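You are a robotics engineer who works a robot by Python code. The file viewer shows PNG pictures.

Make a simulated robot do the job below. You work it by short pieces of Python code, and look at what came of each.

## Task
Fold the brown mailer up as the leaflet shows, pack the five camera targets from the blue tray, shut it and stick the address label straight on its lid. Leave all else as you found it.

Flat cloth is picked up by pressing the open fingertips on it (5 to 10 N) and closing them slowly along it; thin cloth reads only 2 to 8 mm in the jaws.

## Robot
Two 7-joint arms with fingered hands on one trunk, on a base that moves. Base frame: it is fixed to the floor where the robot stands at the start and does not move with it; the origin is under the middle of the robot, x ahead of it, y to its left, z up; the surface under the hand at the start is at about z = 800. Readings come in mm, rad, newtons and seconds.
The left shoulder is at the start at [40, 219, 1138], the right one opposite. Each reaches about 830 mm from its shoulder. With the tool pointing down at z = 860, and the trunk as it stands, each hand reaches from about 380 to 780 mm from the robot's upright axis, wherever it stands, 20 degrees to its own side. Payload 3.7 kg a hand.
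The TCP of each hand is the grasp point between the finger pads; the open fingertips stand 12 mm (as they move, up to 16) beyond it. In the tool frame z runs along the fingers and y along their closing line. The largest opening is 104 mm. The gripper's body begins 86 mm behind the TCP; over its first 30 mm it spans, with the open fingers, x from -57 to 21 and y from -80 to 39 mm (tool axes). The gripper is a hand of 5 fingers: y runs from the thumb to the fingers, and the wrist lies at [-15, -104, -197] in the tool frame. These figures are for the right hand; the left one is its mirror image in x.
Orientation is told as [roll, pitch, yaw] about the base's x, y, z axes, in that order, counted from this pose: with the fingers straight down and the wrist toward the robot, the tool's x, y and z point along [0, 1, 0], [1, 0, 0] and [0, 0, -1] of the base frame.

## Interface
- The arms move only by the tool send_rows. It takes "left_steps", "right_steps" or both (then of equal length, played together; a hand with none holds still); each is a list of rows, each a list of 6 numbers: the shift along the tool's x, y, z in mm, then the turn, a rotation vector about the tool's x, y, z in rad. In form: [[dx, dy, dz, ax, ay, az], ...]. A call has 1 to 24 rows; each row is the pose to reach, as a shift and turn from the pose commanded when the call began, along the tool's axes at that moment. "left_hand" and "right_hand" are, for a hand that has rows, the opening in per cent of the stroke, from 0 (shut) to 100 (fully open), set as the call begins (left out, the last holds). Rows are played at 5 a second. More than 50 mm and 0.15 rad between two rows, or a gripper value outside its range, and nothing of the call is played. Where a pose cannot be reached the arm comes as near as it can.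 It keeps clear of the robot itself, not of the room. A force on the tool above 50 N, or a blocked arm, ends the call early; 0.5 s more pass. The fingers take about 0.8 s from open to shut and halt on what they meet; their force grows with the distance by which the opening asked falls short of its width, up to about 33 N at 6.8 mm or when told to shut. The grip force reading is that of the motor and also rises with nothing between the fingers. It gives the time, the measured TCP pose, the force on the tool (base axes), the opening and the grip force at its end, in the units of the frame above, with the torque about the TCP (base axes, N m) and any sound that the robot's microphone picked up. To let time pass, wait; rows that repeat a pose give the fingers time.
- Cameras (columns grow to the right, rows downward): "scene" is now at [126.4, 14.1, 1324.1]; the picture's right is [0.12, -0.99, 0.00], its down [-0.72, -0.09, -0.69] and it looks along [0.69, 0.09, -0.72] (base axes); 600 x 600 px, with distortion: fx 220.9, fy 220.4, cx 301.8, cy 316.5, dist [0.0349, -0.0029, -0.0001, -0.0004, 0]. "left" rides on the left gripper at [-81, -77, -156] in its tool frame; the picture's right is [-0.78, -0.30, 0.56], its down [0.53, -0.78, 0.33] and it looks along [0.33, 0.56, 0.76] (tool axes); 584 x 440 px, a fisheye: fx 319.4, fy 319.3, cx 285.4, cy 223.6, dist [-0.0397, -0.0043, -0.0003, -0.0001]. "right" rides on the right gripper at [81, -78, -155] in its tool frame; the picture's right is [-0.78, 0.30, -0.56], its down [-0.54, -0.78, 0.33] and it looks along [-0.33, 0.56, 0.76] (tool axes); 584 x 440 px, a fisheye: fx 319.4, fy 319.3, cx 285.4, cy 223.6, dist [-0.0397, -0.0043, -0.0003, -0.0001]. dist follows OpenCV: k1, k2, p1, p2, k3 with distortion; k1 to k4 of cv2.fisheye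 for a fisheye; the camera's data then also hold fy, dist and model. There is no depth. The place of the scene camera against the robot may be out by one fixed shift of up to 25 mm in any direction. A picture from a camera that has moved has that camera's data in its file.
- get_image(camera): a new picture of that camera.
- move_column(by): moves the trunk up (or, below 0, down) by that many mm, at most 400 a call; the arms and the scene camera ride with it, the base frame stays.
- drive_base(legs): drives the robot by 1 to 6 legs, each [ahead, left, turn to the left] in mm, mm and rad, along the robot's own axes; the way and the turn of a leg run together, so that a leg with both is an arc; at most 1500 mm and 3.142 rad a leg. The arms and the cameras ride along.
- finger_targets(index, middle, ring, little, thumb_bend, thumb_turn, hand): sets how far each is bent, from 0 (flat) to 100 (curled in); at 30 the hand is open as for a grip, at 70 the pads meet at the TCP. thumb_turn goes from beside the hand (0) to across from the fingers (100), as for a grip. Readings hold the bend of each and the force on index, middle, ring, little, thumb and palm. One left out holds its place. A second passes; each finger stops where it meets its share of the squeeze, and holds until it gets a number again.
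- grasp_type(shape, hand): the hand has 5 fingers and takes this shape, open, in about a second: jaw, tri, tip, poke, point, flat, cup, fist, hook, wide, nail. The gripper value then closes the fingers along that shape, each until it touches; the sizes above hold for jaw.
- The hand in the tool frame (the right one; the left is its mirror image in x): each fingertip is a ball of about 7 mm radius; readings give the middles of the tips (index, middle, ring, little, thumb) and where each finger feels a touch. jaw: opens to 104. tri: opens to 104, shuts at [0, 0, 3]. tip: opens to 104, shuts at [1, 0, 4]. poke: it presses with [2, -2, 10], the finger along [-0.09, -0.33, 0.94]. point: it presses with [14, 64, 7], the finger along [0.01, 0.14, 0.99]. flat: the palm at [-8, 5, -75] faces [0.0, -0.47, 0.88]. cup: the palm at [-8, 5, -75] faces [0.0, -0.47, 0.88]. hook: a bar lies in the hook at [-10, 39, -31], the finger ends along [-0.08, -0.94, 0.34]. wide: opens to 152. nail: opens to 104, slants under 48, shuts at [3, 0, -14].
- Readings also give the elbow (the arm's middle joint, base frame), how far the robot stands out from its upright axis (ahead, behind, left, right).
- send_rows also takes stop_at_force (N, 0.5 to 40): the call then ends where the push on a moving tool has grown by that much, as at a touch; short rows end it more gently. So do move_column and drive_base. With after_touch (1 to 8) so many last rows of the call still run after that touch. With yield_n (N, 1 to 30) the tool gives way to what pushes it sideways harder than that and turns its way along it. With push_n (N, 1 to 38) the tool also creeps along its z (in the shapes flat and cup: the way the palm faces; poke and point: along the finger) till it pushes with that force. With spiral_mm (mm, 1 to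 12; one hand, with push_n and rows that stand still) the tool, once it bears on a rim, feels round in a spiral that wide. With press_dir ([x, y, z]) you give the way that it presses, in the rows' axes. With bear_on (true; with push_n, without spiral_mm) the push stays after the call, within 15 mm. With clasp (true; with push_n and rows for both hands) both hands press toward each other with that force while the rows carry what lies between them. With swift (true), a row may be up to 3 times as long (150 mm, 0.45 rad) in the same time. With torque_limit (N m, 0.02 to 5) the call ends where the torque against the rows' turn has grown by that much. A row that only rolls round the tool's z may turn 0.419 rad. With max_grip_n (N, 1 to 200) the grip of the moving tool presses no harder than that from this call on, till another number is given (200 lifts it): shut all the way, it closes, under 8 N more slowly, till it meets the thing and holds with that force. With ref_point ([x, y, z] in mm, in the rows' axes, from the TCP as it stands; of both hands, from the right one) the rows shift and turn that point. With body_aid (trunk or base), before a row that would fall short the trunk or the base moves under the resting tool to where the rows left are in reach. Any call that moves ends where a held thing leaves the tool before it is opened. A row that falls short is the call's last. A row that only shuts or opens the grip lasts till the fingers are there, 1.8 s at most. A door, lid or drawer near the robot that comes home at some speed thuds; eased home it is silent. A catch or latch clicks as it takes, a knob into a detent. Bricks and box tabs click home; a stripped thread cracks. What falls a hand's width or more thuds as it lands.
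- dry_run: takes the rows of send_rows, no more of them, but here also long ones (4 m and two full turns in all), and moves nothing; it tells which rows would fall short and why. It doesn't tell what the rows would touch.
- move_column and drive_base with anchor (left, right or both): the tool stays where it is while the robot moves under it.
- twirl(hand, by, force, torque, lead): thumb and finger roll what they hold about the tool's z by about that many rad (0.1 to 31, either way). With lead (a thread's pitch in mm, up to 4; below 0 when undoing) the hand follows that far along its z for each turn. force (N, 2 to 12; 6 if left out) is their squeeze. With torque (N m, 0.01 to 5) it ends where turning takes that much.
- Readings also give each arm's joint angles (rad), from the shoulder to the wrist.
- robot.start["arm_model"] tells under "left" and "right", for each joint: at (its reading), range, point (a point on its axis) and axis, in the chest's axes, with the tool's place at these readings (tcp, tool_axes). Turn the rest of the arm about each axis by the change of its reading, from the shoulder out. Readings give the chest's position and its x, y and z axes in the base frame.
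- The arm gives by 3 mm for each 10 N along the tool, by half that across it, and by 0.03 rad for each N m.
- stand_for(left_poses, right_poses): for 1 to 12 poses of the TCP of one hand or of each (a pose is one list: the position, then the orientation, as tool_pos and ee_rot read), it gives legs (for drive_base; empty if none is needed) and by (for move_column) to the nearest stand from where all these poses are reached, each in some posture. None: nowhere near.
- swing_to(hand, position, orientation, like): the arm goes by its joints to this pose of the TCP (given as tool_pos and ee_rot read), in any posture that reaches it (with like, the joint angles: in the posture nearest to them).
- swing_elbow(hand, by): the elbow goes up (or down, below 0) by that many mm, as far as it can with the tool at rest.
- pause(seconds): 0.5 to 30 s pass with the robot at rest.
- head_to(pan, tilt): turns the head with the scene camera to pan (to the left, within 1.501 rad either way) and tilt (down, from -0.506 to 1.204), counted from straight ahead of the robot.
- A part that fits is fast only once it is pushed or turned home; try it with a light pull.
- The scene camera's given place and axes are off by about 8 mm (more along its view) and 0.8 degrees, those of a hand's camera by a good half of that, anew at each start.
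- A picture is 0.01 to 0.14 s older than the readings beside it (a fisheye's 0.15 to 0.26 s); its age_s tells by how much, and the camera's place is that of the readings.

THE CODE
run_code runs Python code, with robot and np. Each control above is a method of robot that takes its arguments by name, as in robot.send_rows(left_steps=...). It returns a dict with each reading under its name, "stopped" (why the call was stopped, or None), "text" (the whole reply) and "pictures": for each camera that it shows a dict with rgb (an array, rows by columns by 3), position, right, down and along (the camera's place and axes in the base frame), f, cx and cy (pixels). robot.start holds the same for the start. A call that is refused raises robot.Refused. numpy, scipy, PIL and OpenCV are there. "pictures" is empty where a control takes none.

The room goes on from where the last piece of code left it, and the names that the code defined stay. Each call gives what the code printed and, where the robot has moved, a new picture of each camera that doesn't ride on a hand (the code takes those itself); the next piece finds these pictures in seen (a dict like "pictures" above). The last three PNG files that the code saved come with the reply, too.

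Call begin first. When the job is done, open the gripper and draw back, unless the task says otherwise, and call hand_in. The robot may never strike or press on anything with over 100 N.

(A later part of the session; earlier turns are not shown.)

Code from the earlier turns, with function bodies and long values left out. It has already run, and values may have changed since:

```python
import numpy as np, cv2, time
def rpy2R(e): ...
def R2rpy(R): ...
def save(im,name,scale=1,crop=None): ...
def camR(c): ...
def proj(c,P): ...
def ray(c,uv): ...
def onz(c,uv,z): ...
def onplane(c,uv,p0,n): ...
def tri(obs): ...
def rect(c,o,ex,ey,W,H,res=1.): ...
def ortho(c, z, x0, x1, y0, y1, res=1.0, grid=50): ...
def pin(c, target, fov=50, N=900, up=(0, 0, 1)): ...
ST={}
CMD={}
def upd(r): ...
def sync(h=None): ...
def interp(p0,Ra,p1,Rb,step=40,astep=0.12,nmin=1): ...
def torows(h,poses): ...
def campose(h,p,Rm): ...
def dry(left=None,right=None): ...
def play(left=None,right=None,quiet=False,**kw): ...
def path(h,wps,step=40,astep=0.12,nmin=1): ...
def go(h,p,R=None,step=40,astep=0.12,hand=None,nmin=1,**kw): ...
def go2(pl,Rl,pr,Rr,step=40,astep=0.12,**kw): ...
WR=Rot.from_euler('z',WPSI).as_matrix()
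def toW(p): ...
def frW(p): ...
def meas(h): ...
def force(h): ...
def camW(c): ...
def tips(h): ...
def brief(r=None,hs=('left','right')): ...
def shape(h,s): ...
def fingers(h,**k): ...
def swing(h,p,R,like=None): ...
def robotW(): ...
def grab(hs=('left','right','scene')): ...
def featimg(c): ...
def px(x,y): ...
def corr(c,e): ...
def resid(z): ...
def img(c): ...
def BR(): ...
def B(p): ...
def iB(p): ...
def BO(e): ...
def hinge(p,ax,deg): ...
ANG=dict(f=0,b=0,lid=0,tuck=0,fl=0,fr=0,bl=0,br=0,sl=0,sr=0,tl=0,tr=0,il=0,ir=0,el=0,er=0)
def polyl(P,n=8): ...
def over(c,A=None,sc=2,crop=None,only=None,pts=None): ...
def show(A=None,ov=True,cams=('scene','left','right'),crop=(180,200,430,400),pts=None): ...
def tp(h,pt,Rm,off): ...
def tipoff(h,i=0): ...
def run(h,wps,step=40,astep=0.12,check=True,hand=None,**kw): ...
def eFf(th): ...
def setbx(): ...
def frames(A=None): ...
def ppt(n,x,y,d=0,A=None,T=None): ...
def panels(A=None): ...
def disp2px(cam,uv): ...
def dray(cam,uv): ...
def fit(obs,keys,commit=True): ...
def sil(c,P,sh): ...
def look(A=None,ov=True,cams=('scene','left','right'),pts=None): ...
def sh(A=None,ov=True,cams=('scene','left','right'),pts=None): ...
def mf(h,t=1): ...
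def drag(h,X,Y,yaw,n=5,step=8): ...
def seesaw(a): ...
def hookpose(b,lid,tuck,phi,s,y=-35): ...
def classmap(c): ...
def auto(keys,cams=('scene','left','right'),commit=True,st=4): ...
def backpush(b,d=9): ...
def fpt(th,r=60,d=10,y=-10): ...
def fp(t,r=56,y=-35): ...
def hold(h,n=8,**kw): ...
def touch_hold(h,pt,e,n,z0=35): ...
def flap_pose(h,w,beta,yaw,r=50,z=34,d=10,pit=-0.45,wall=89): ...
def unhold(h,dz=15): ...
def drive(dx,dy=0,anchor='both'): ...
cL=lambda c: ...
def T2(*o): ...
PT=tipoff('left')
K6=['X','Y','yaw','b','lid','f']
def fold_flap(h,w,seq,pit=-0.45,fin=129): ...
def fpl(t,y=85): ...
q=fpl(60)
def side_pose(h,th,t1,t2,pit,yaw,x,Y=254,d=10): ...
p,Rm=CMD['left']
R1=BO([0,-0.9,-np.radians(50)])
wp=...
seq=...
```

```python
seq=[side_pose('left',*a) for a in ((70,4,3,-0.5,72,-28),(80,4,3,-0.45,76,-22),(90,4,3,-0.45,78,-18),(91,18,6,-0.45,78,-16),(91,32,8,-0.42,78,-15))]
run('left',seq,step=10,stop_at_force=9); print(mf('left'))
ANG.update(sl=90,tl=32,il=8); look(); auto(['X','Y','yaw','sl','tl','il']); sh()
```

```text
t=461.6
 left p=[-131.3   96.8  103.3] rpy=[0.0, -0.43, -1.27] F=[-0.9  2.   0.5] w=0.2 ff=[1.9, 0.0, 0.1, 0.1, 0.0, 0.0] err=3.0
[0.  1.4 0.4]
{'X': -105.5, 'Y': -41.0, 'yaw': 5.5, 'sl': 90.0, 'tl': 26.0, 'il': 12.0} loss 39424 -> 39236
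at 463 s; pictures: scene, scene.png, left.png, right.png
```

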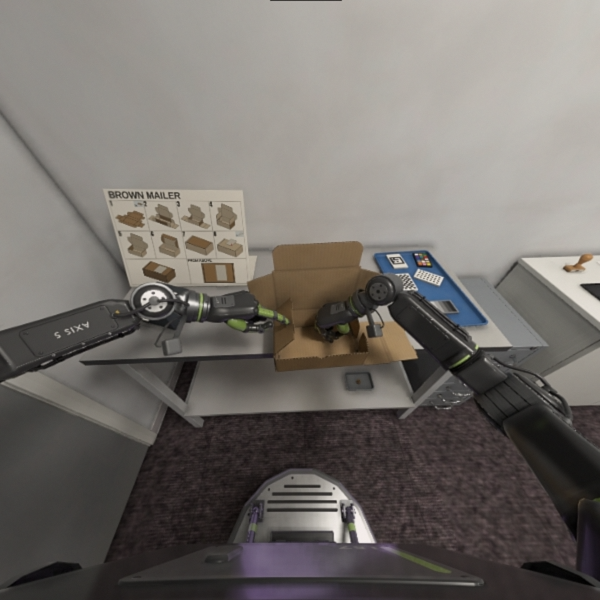

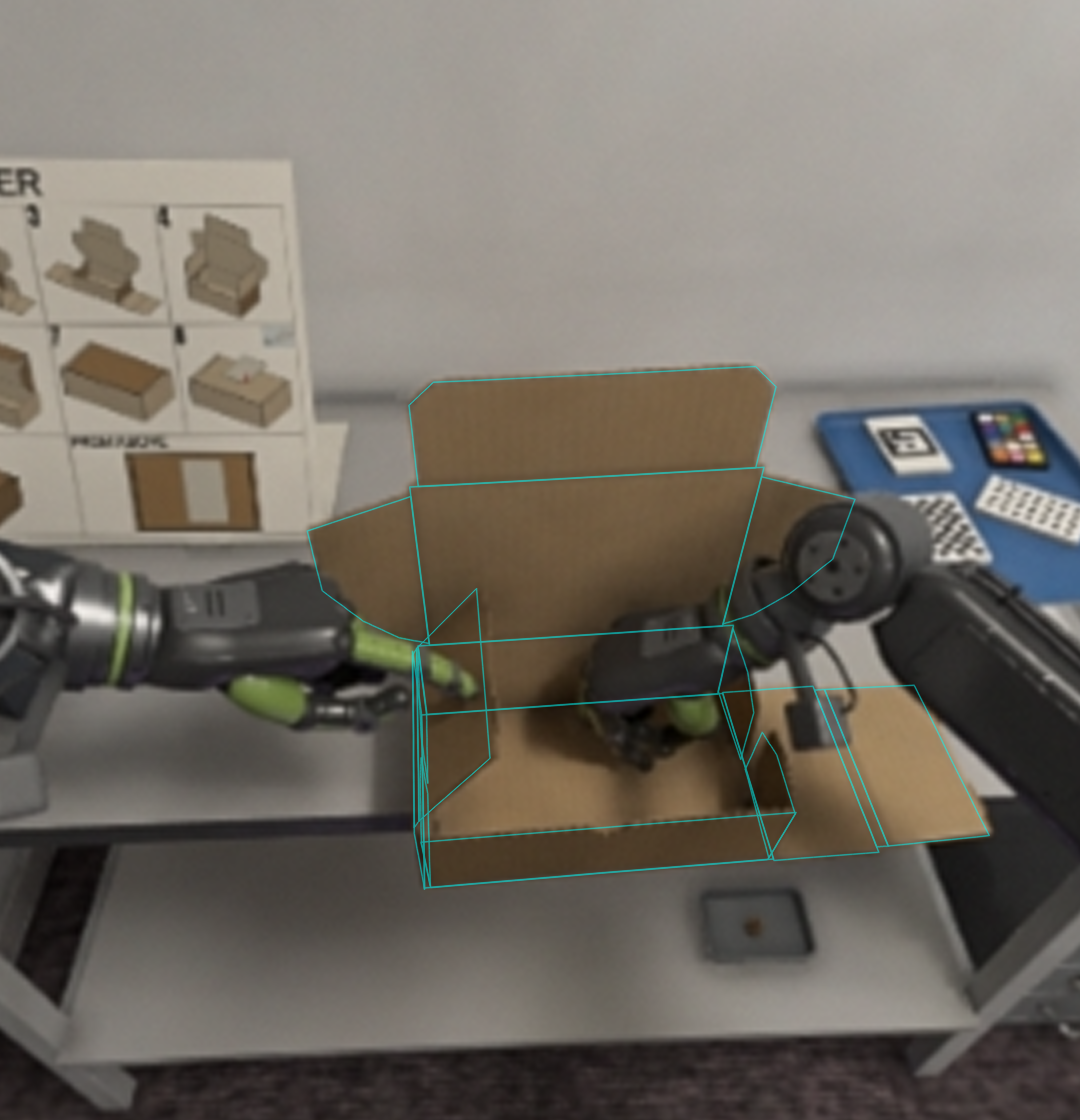

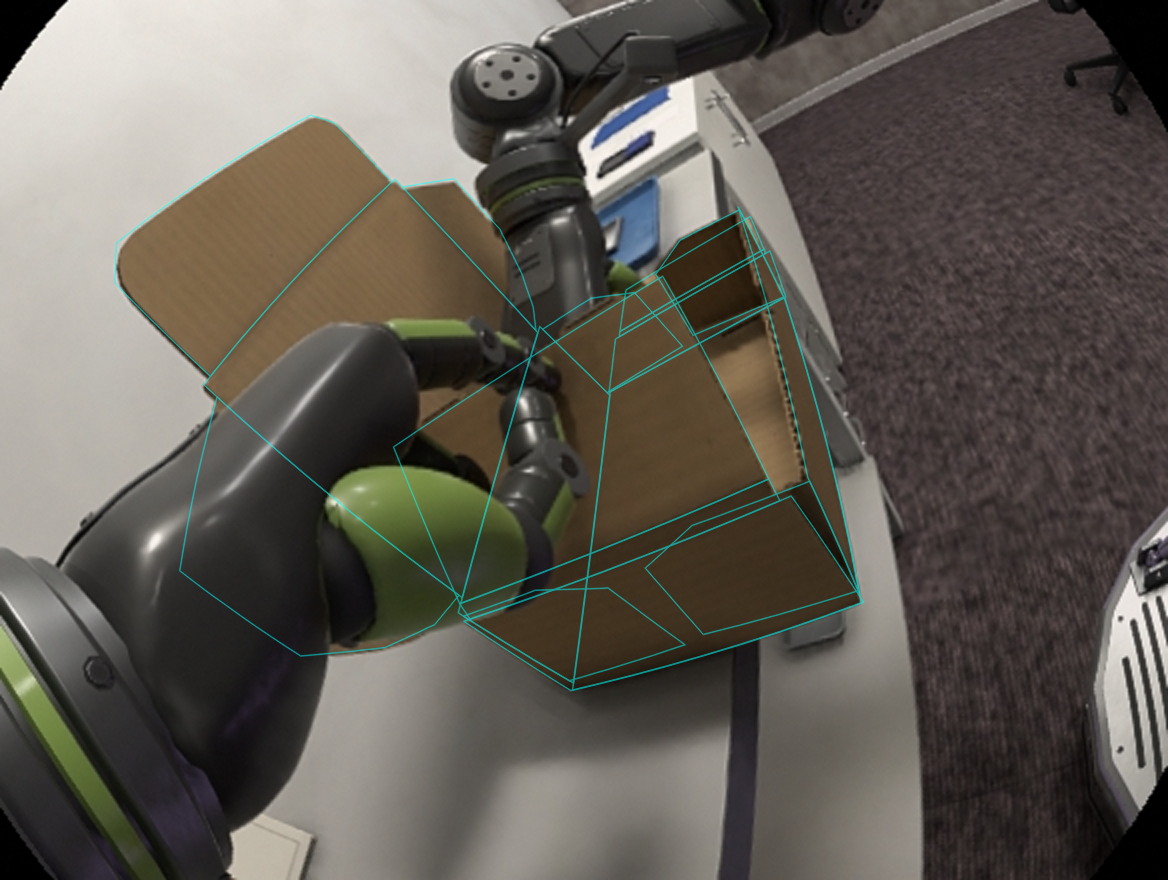

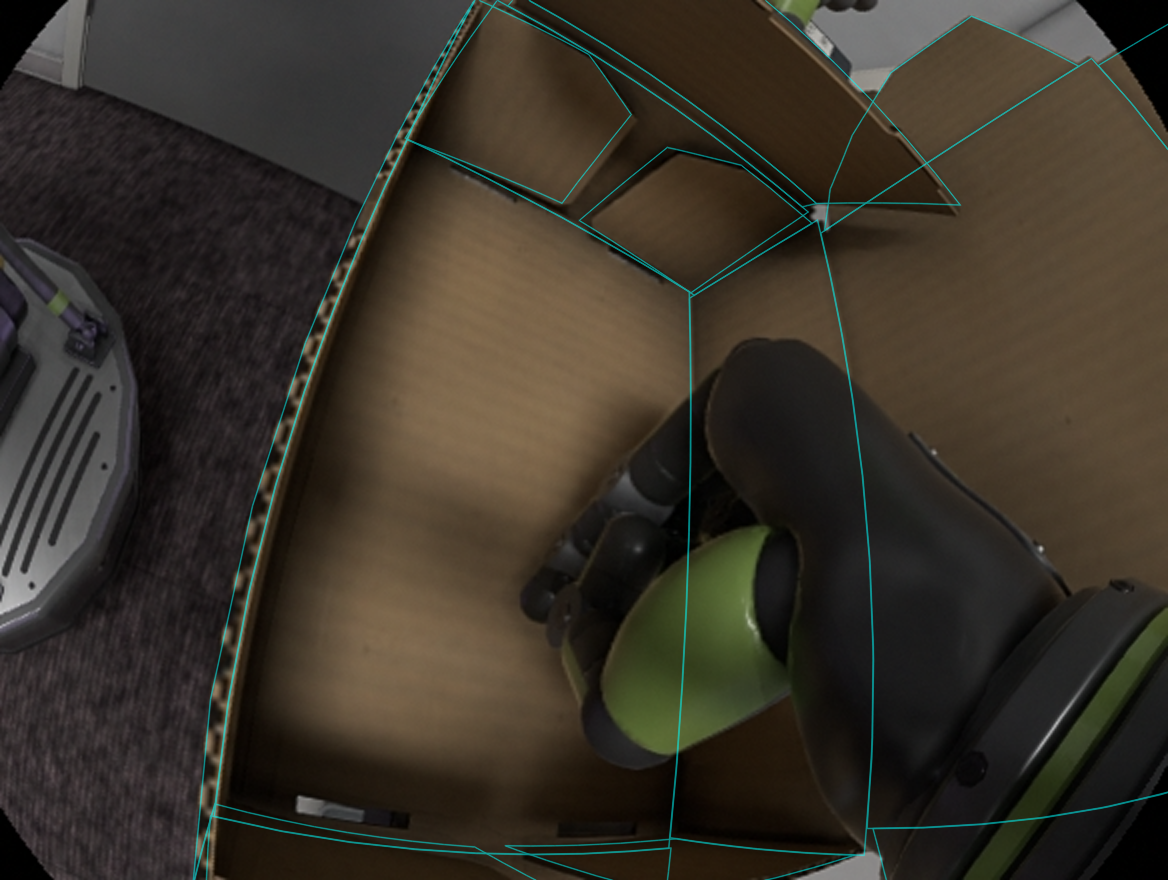

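```python
seq=[side_pose('left',*a) for a in ((91,40,15,-0.38,80,-14),(91,50,20,-0.32,80,-13),(91,58,27,-0.25,82,-12),(90,65,35,-0.18,82,-12),(90,70,42,-0.1,82,-12))]
run('left',seq,step=10,stop_at_force=9); print(mf('left'),ST['left_finger forces'])
ANG.update(sl=88,tl=70,il=42); look(); auto(['X','Y','yaw','sl']); sh()
```

```text
t=465.4
 left p=[-123.7   74.3   57.8] rpy=[-0.0, -0.11, -1.33] F=[-1.3  0.8  1.7] w=95.9 ff=[1.9, 0.1, 0.1, 0.0, 0.1, 0.0] err=1.4
[-0.3 -0.1  1.6] [1.3, 0.1, 0.0, 0.1, 0.0, 0.0]
{'X': -105.5, 'Y': -41.0, 'yaw': 5.5, 'sl': 86.0} loss 40996 -> 40938
at 466 s; pictures: scene, scene.png, left.png, right.png
```

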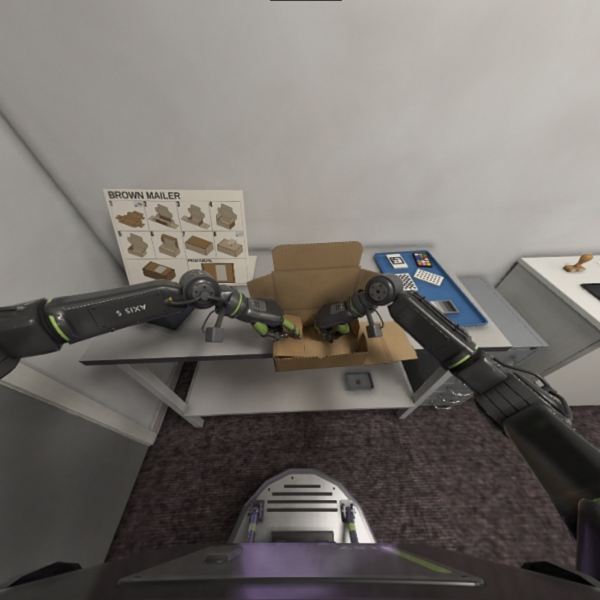

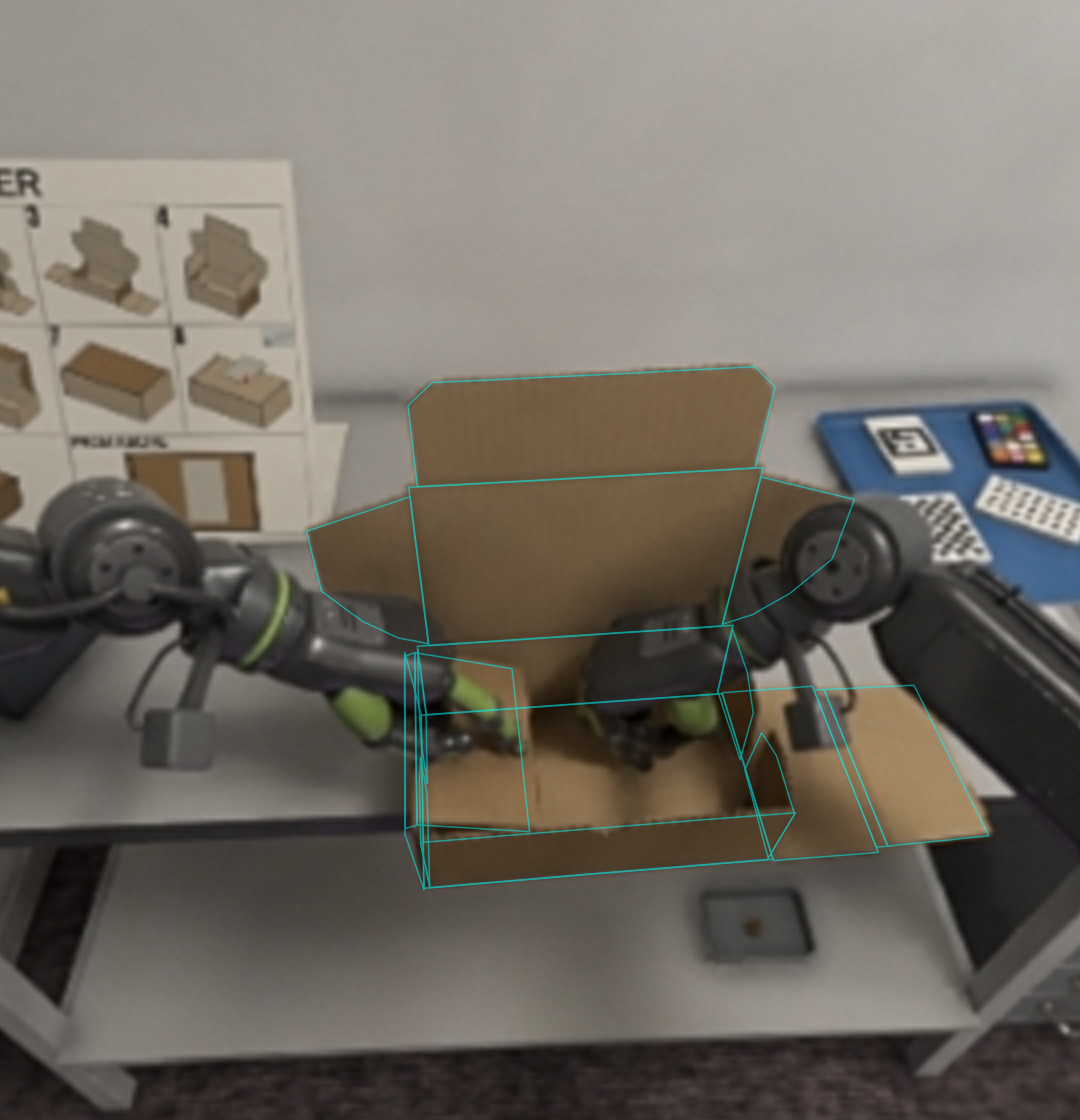

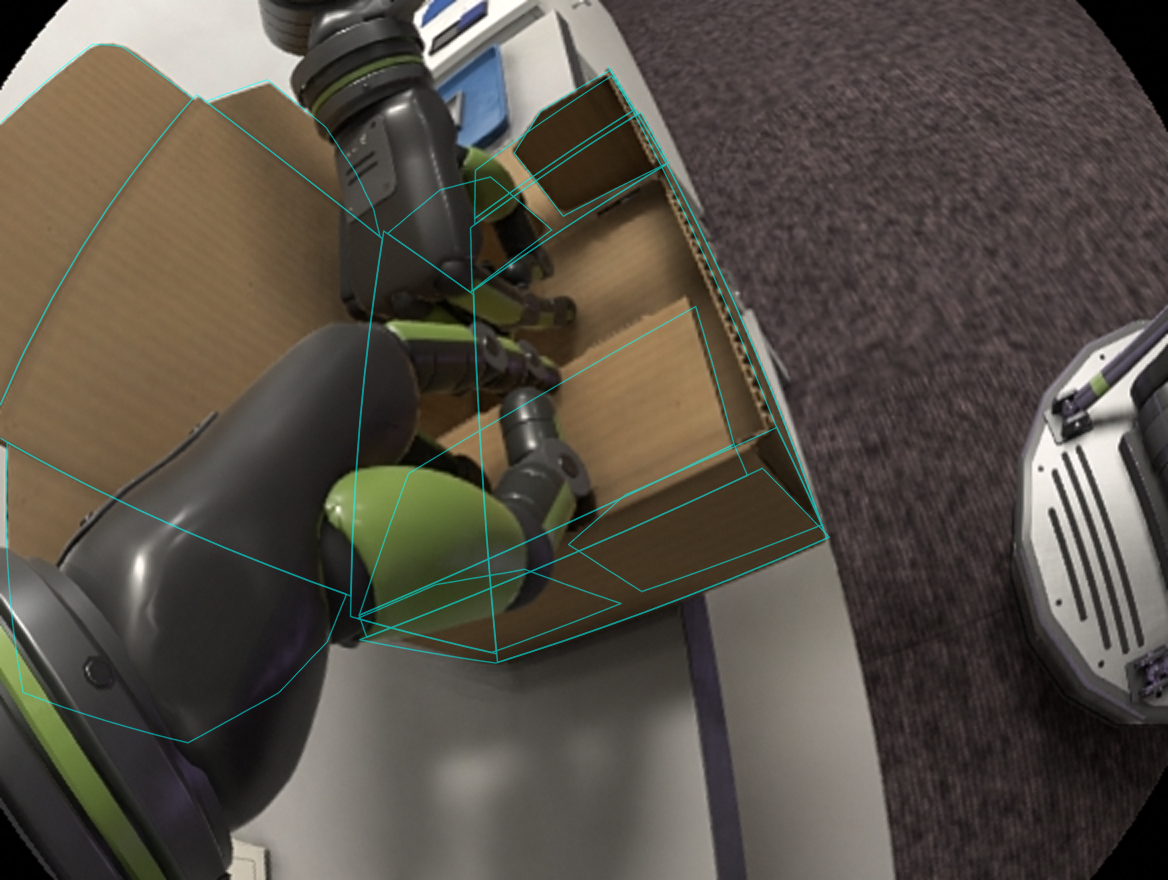

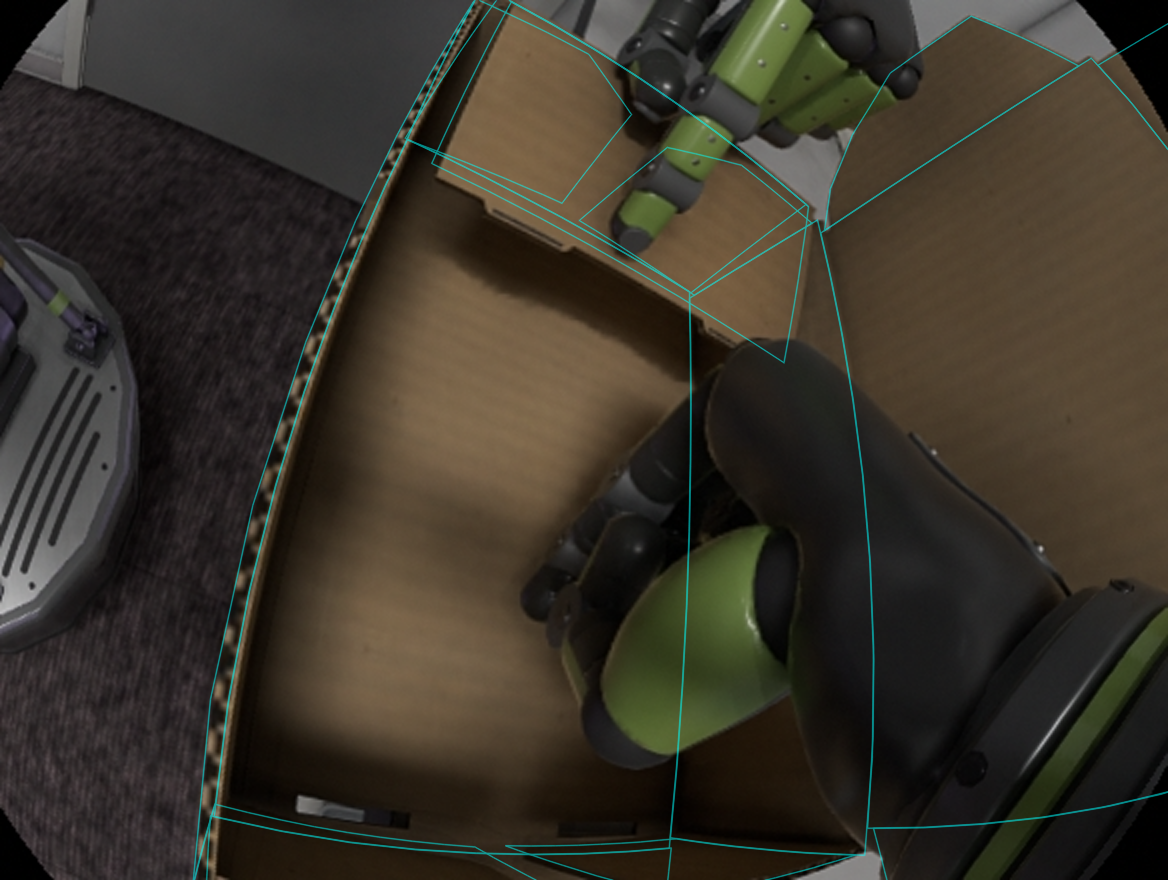

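```python
seq=[side_pose('left',*a) for a in ((88,58,27,-0.2,82,-12),(80,45,20,-0.3,82,-12),(70,35,12,-0.35,82,-12),(58,25,8,-0.4,82,-12))]
run('left',seq,step=15,quiet=True)
p,Rm=CMD['left']; run('left',[(p+[-5,30,50],Rm)],quiet=True)
shape('left','jaw'); r=upd(robot.pause(seconds=1)); print(r['left_fingertips'])
ANG.update(sl=60,tl=45,il=20); look(); auto(['X','Y','yaw','sl','tl','il','f','b']); sh()
```

```text
[[-5.8, 57.8, 1.7], [10.7, 58.6, 4.0], [26.5, 59.9, -0.8], [43.0, 57.2, -18.8], [0.4, -60.1, 2.4]]
{'X': -105.0, 'Y': -41.0, 'yaw': 5.7, 'sl': 64.5, 'tl': 46.0, 'il': 19.5, 'f': 82.7, 'b': 87.0} loss 39249 -> 39022
at 473 s; pictures: scene, scene.png, left.png, right.png
```

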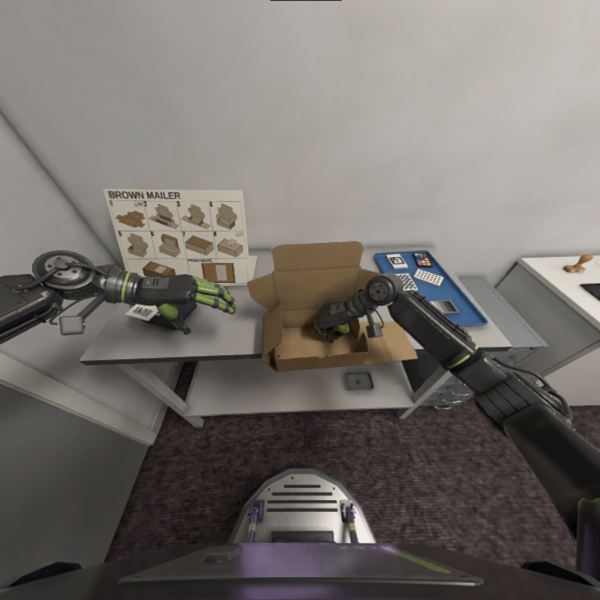

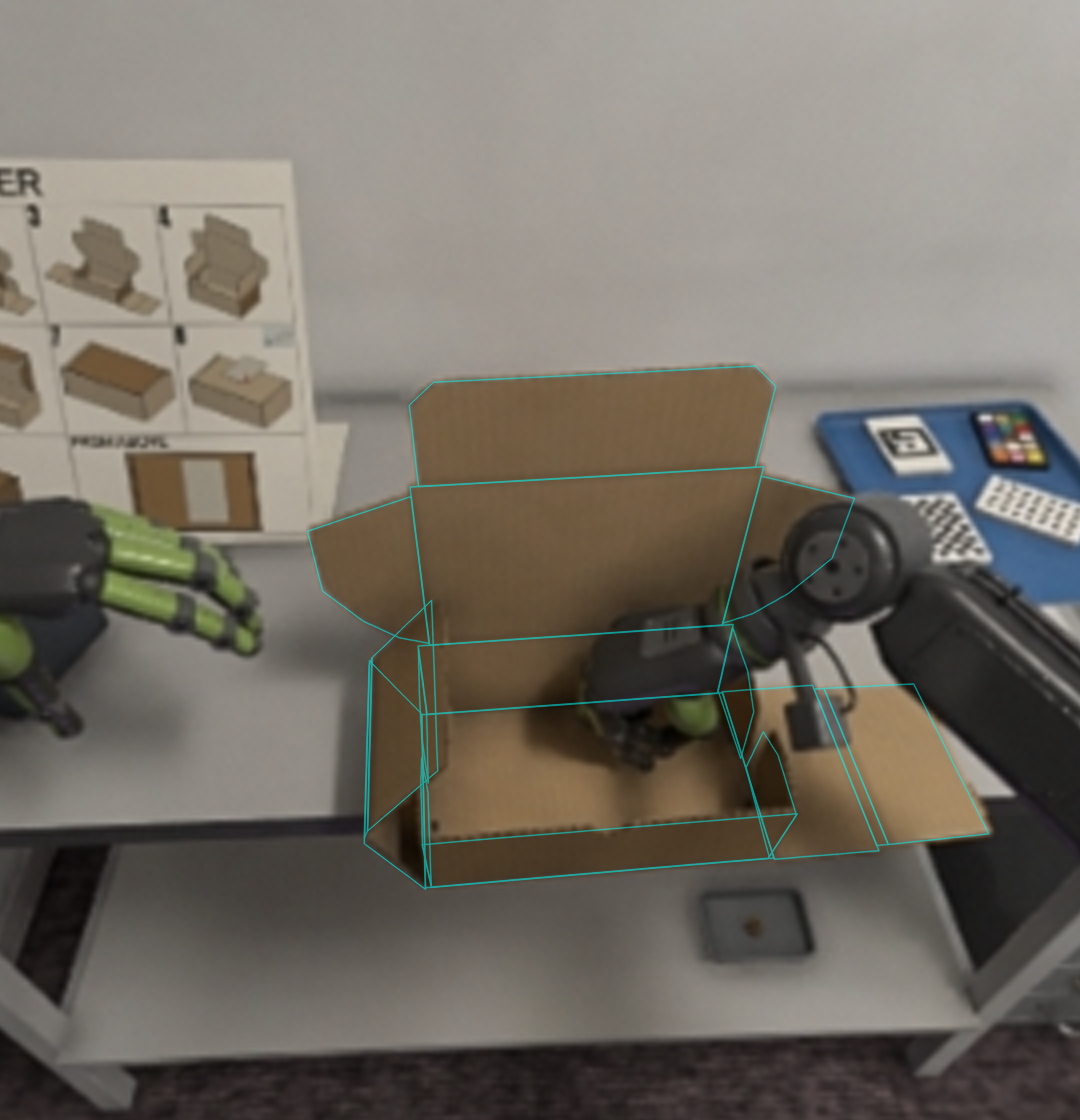

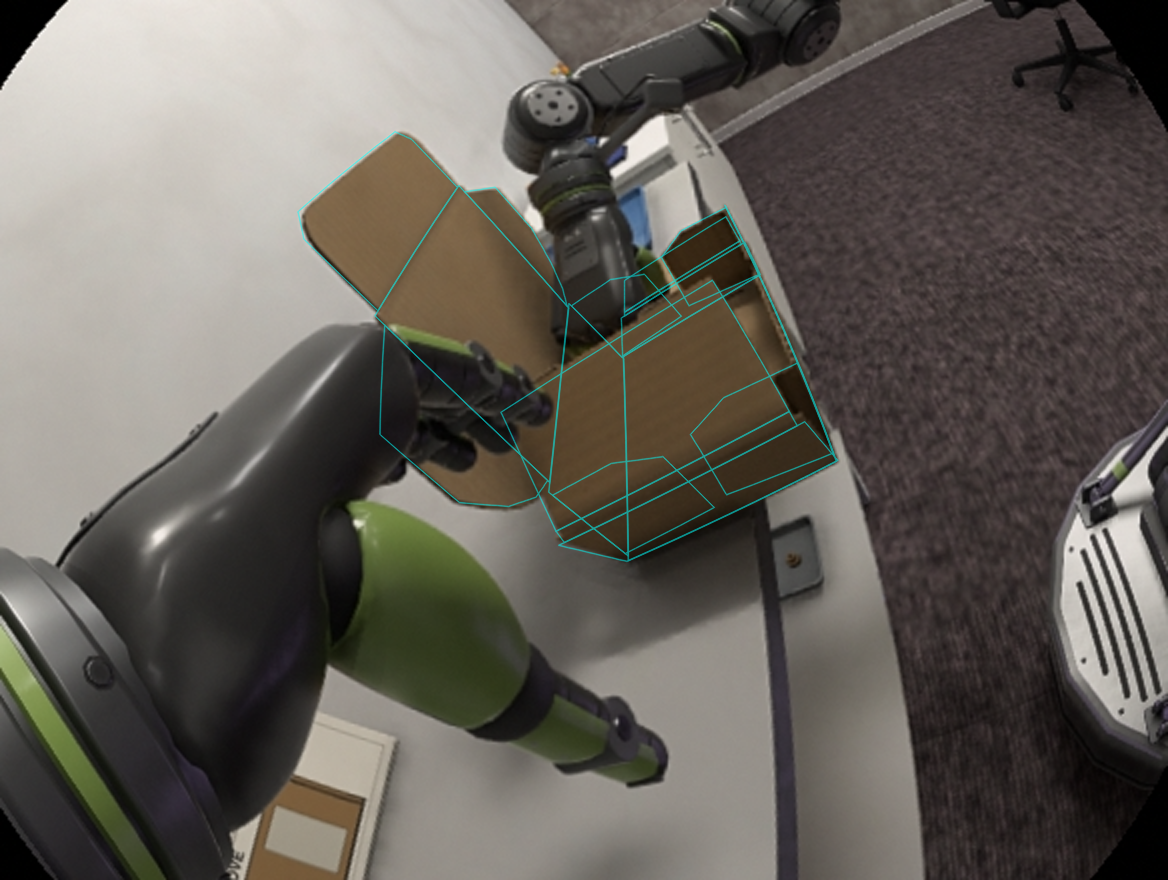

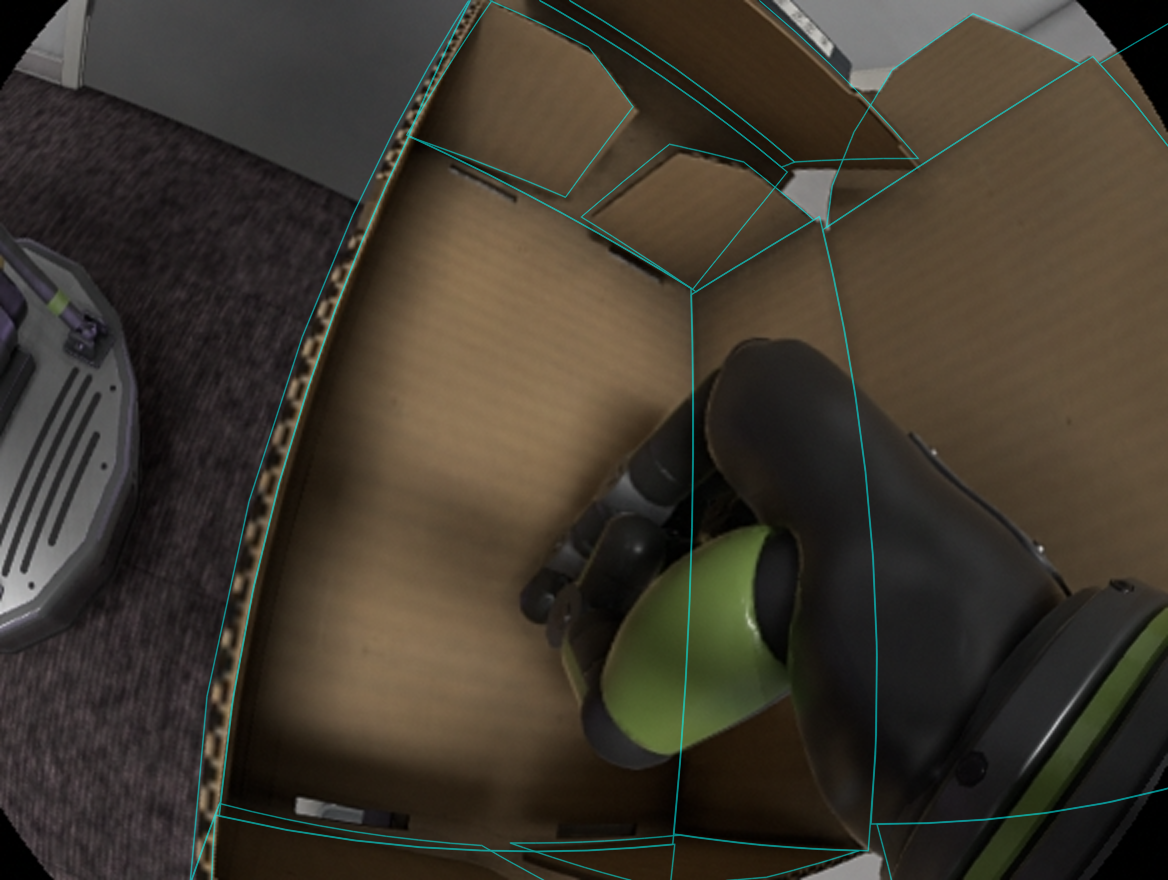

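```python
def jawpose(h,th,fi,x=-12):
    s=1 if h=='left' else -1
    th=np.array(th,float); fi=np.array(fi,float); d=fi-th; L_=np.linalg.norm(d); pit=-np.arctan2(d[1],-d[0])
    m=(th+fi)/2
    q=tp(h,B([x,s*m[0],m[1]]),BO([0,pit,-s*np.pi/2]),[0,0,3])
    return q,float(np.clip((L_-15)/104*100,0,100))
sync('left')
q0,o0=jawpose('left',(170,52),(85,136)); q1,o1=jawpose('left',(126.5,52),(41.5,136))
print(o0,dry(left=[(q0[0]+[0,20,50],q0[1]),q0,q1]+[jawpose('left',a,b)[0] for a,b in (((126,50),(54,84)),((126,38),(61,46)),((126,28),(100,28)))]))
run('left',[(q0[0]+[0,20,50],q0[1]),q0],step=20,hand=100,quiet=True); upd(robot.pause(seconds=0.5)); sync('left')
run('left',[q1],step=6,stop_at_force=9); print(mf('left'),ST['left_finger forces'],iB(tips('left')))
ANG.update(sl=90,tl=48,il=22); look(); auto(['X','Y','yaw','sl']); sh()
```

```text
100.0 every row is in reach
left fingertips at the last pose, as now bent (base frame): [[492.0, -59.0, 830.0], [509.0, -64.0, 828.0], [524.0, -69.0, 832.0], [540.0, -70.0, 851.0], [526.0, 54.0, 830.0]]
t=477.6
 left p=[-124.5   45.2   95.8] rpy=[-0.01, -0.78, -1.46] F=[-0.2  1.1  0.8] w=96.0 ff=[0.1, 0.0, 0.0, 0.0, 1.1, 0.0] err=2.0
[-0.4  1.2 -0.1] [0.0, 0.0, 0.0, 0.1, 0.9, 0.1] [[-16.3  45.6 134.8]
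 [  0.2  43.5 133.7]
 [ 16.   46.1 138. ]
 [ 32.4  60.7 148.8]
 [-10.6 129.   53.9]]
{'X': -105.0, 'Y': -41.5, 'yaw': 5.7, 'sl': 81.0} loss 45067 -> 42397
at 479 s; pictures: scene, scene.png, left.png, right.png
```

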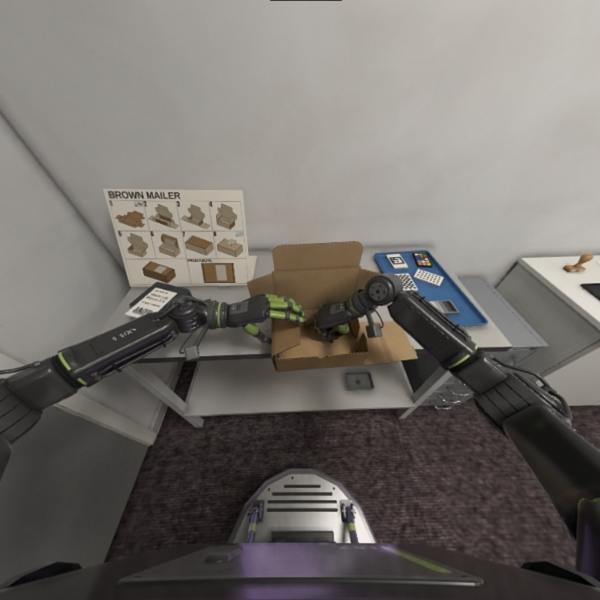

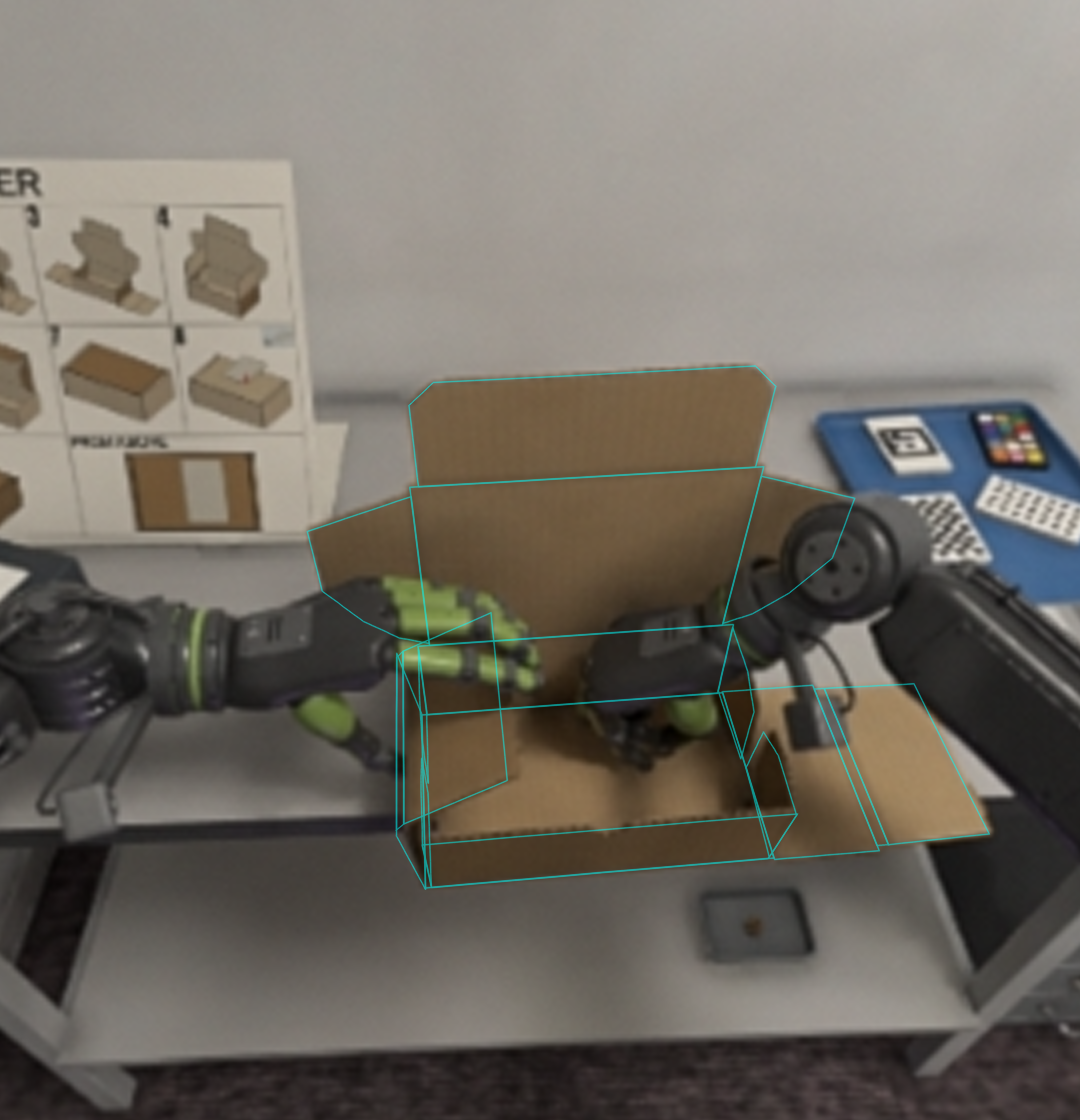

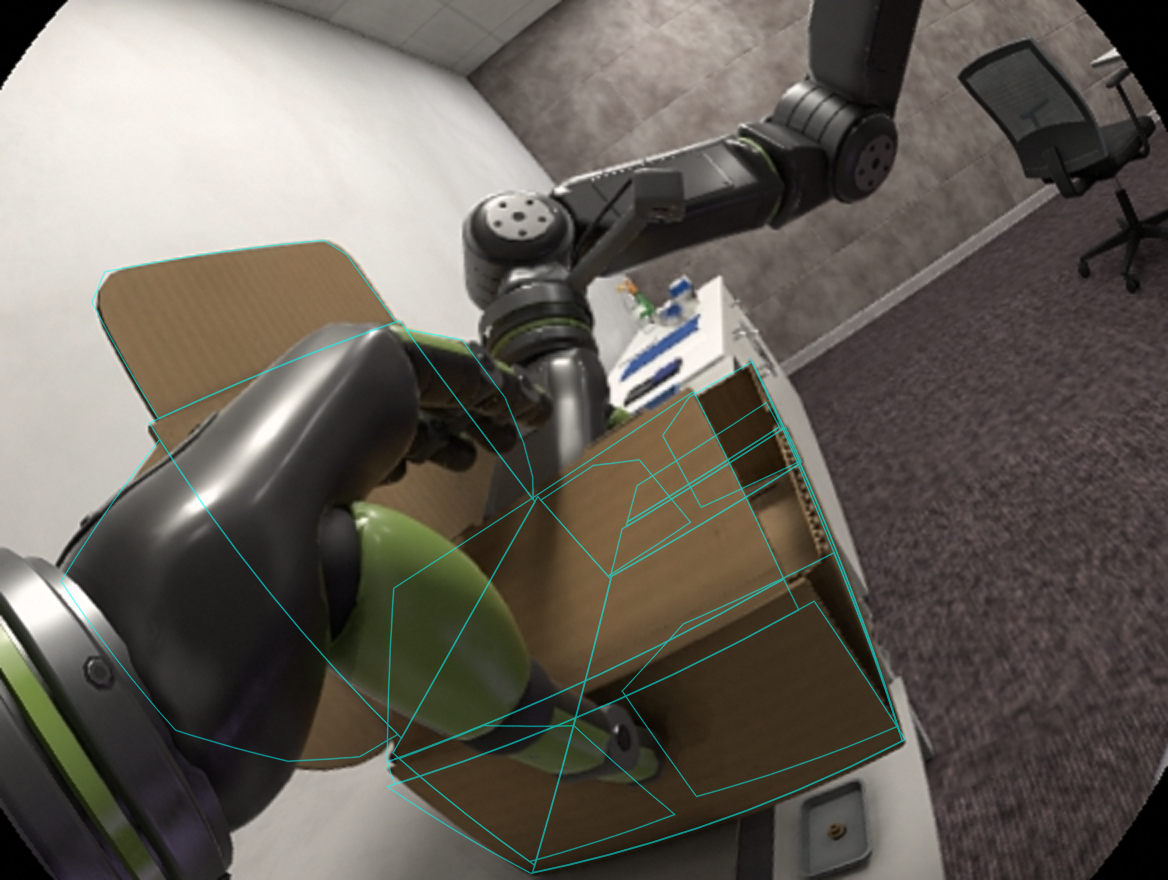

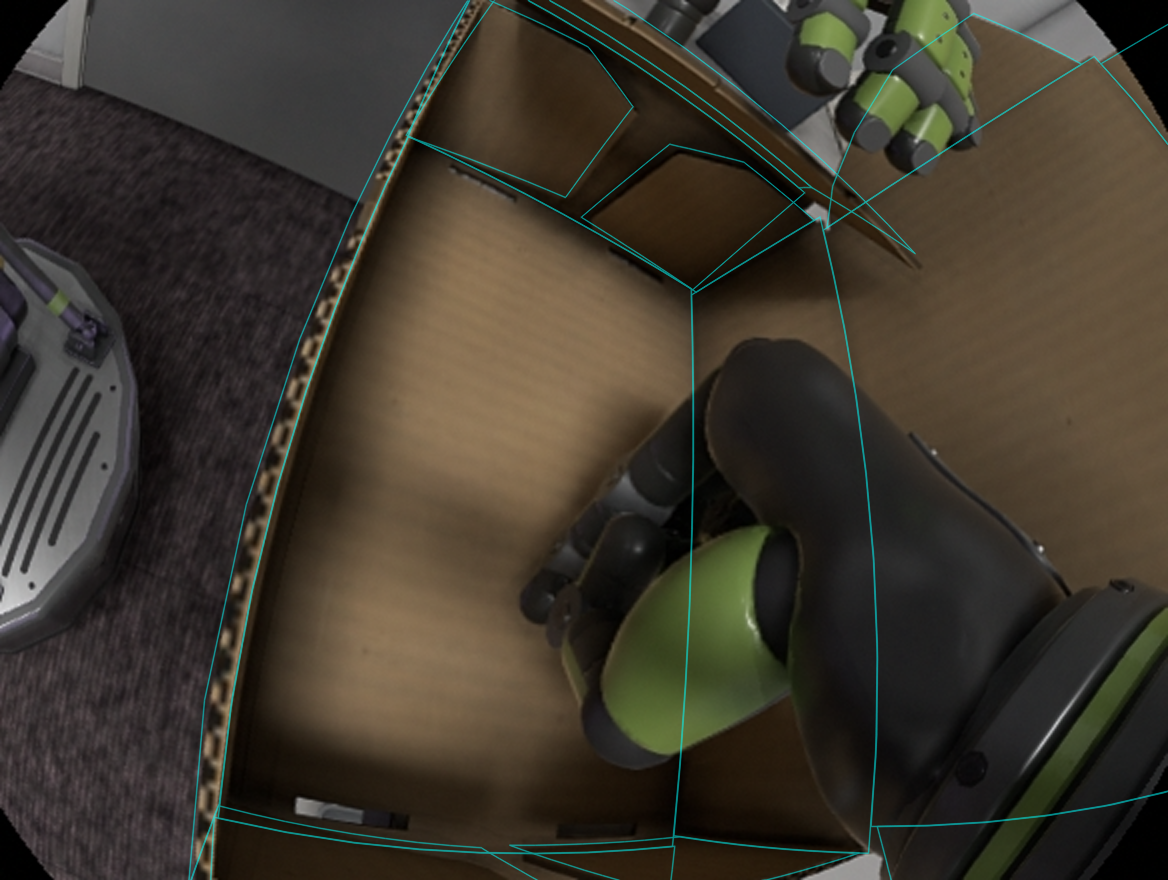

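```python
sync('left')
def jawstep(h,th,fi,**kw):
    q,o=jawpose(h,th,fi)
    run(h,[q],step=5,astep=0.06,quiet=True,check=False,stop_at_force=12)
    if ST['stopped']: return False
    r=play(**{h:[CMD[h]]*2,h+'_hand':o},quiet=True,**kw)
    T=iB(tips(h)); print(th,fi,'o=%.0f'%o,'w',ST[h+'_grip_width'],'F',WR.T@np.array(r[h+'_mean force']),ST[h+'_finger forces'],'th',T[4][1:],'mid',T[1][1:])
    return True
for th,fi in (((125,52),(45,128)),((125,52),(51,118)),((125,52),(54,106)),((125,51),(54,95)),((125,50),(53,84)),((125,47),(53,73)),((125,45),(53,63))):
    if not jawstep('left',th,fi): break
ANG.update(sl=90,tl=70,il=40); look()
```

```text
(125, 52) (45, 128) o=92 w 90.6 F [0.4 1.7 0.4] [0.0, 0.0, 0.1, 0.0, 2.1, 0.1] th [124.4  53.8] mid [ 43.3 127. ]
(125, 52) (51, 118) o=81 w 87.0 F [-0.  2. -0.] [0.2, 0.1, 0.0, 0.1, 3.3, 0.0] th [124.9  52.2] mid [ 49.5 117.5]
(125, 52) (54, 106) o=71 w 85.8 F [-0.3  2.4  0.1] [0.4, 0.1, 0.0, 0.0, 2.2, 0.0] th [123.9  52.9] mid [ 48.5 110.8]
(125, 51) (54, 95) o=66 w 85.3 F [-0.  2.  1.] [0.5, 0.0, 0.1, 0.0, 2.0, 0.0] th [124.7  50.6] mid [44.6 99.6]
(125, 50) (53, 84) o=62 w 81.7 F [-0.1  1.2  1.1] [0.9, 0.1, 0.1, 0.0, 1.2, 0.1] th [125.7  49.3] mid [42.7 88.2]
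(125, 47) (53, 73) o=59 w 72.8 F [-0.1  1.3  1.6] [1.0, 0.1, 0.0, 0.0, 2.5, 0.0] th [124.   46.5] mid [45.4 75.2]
(125, 45) (53, 63) o=57 w 62.8 F [-0.3  2.7  2.5] [1.0, 0.3, 0.0, 0.1, 3.5, 0.0] th [123.4  46.8] mid [47.9 65.6]
at 493 s; pictures: scene, scene.png, left.png, right.png
```

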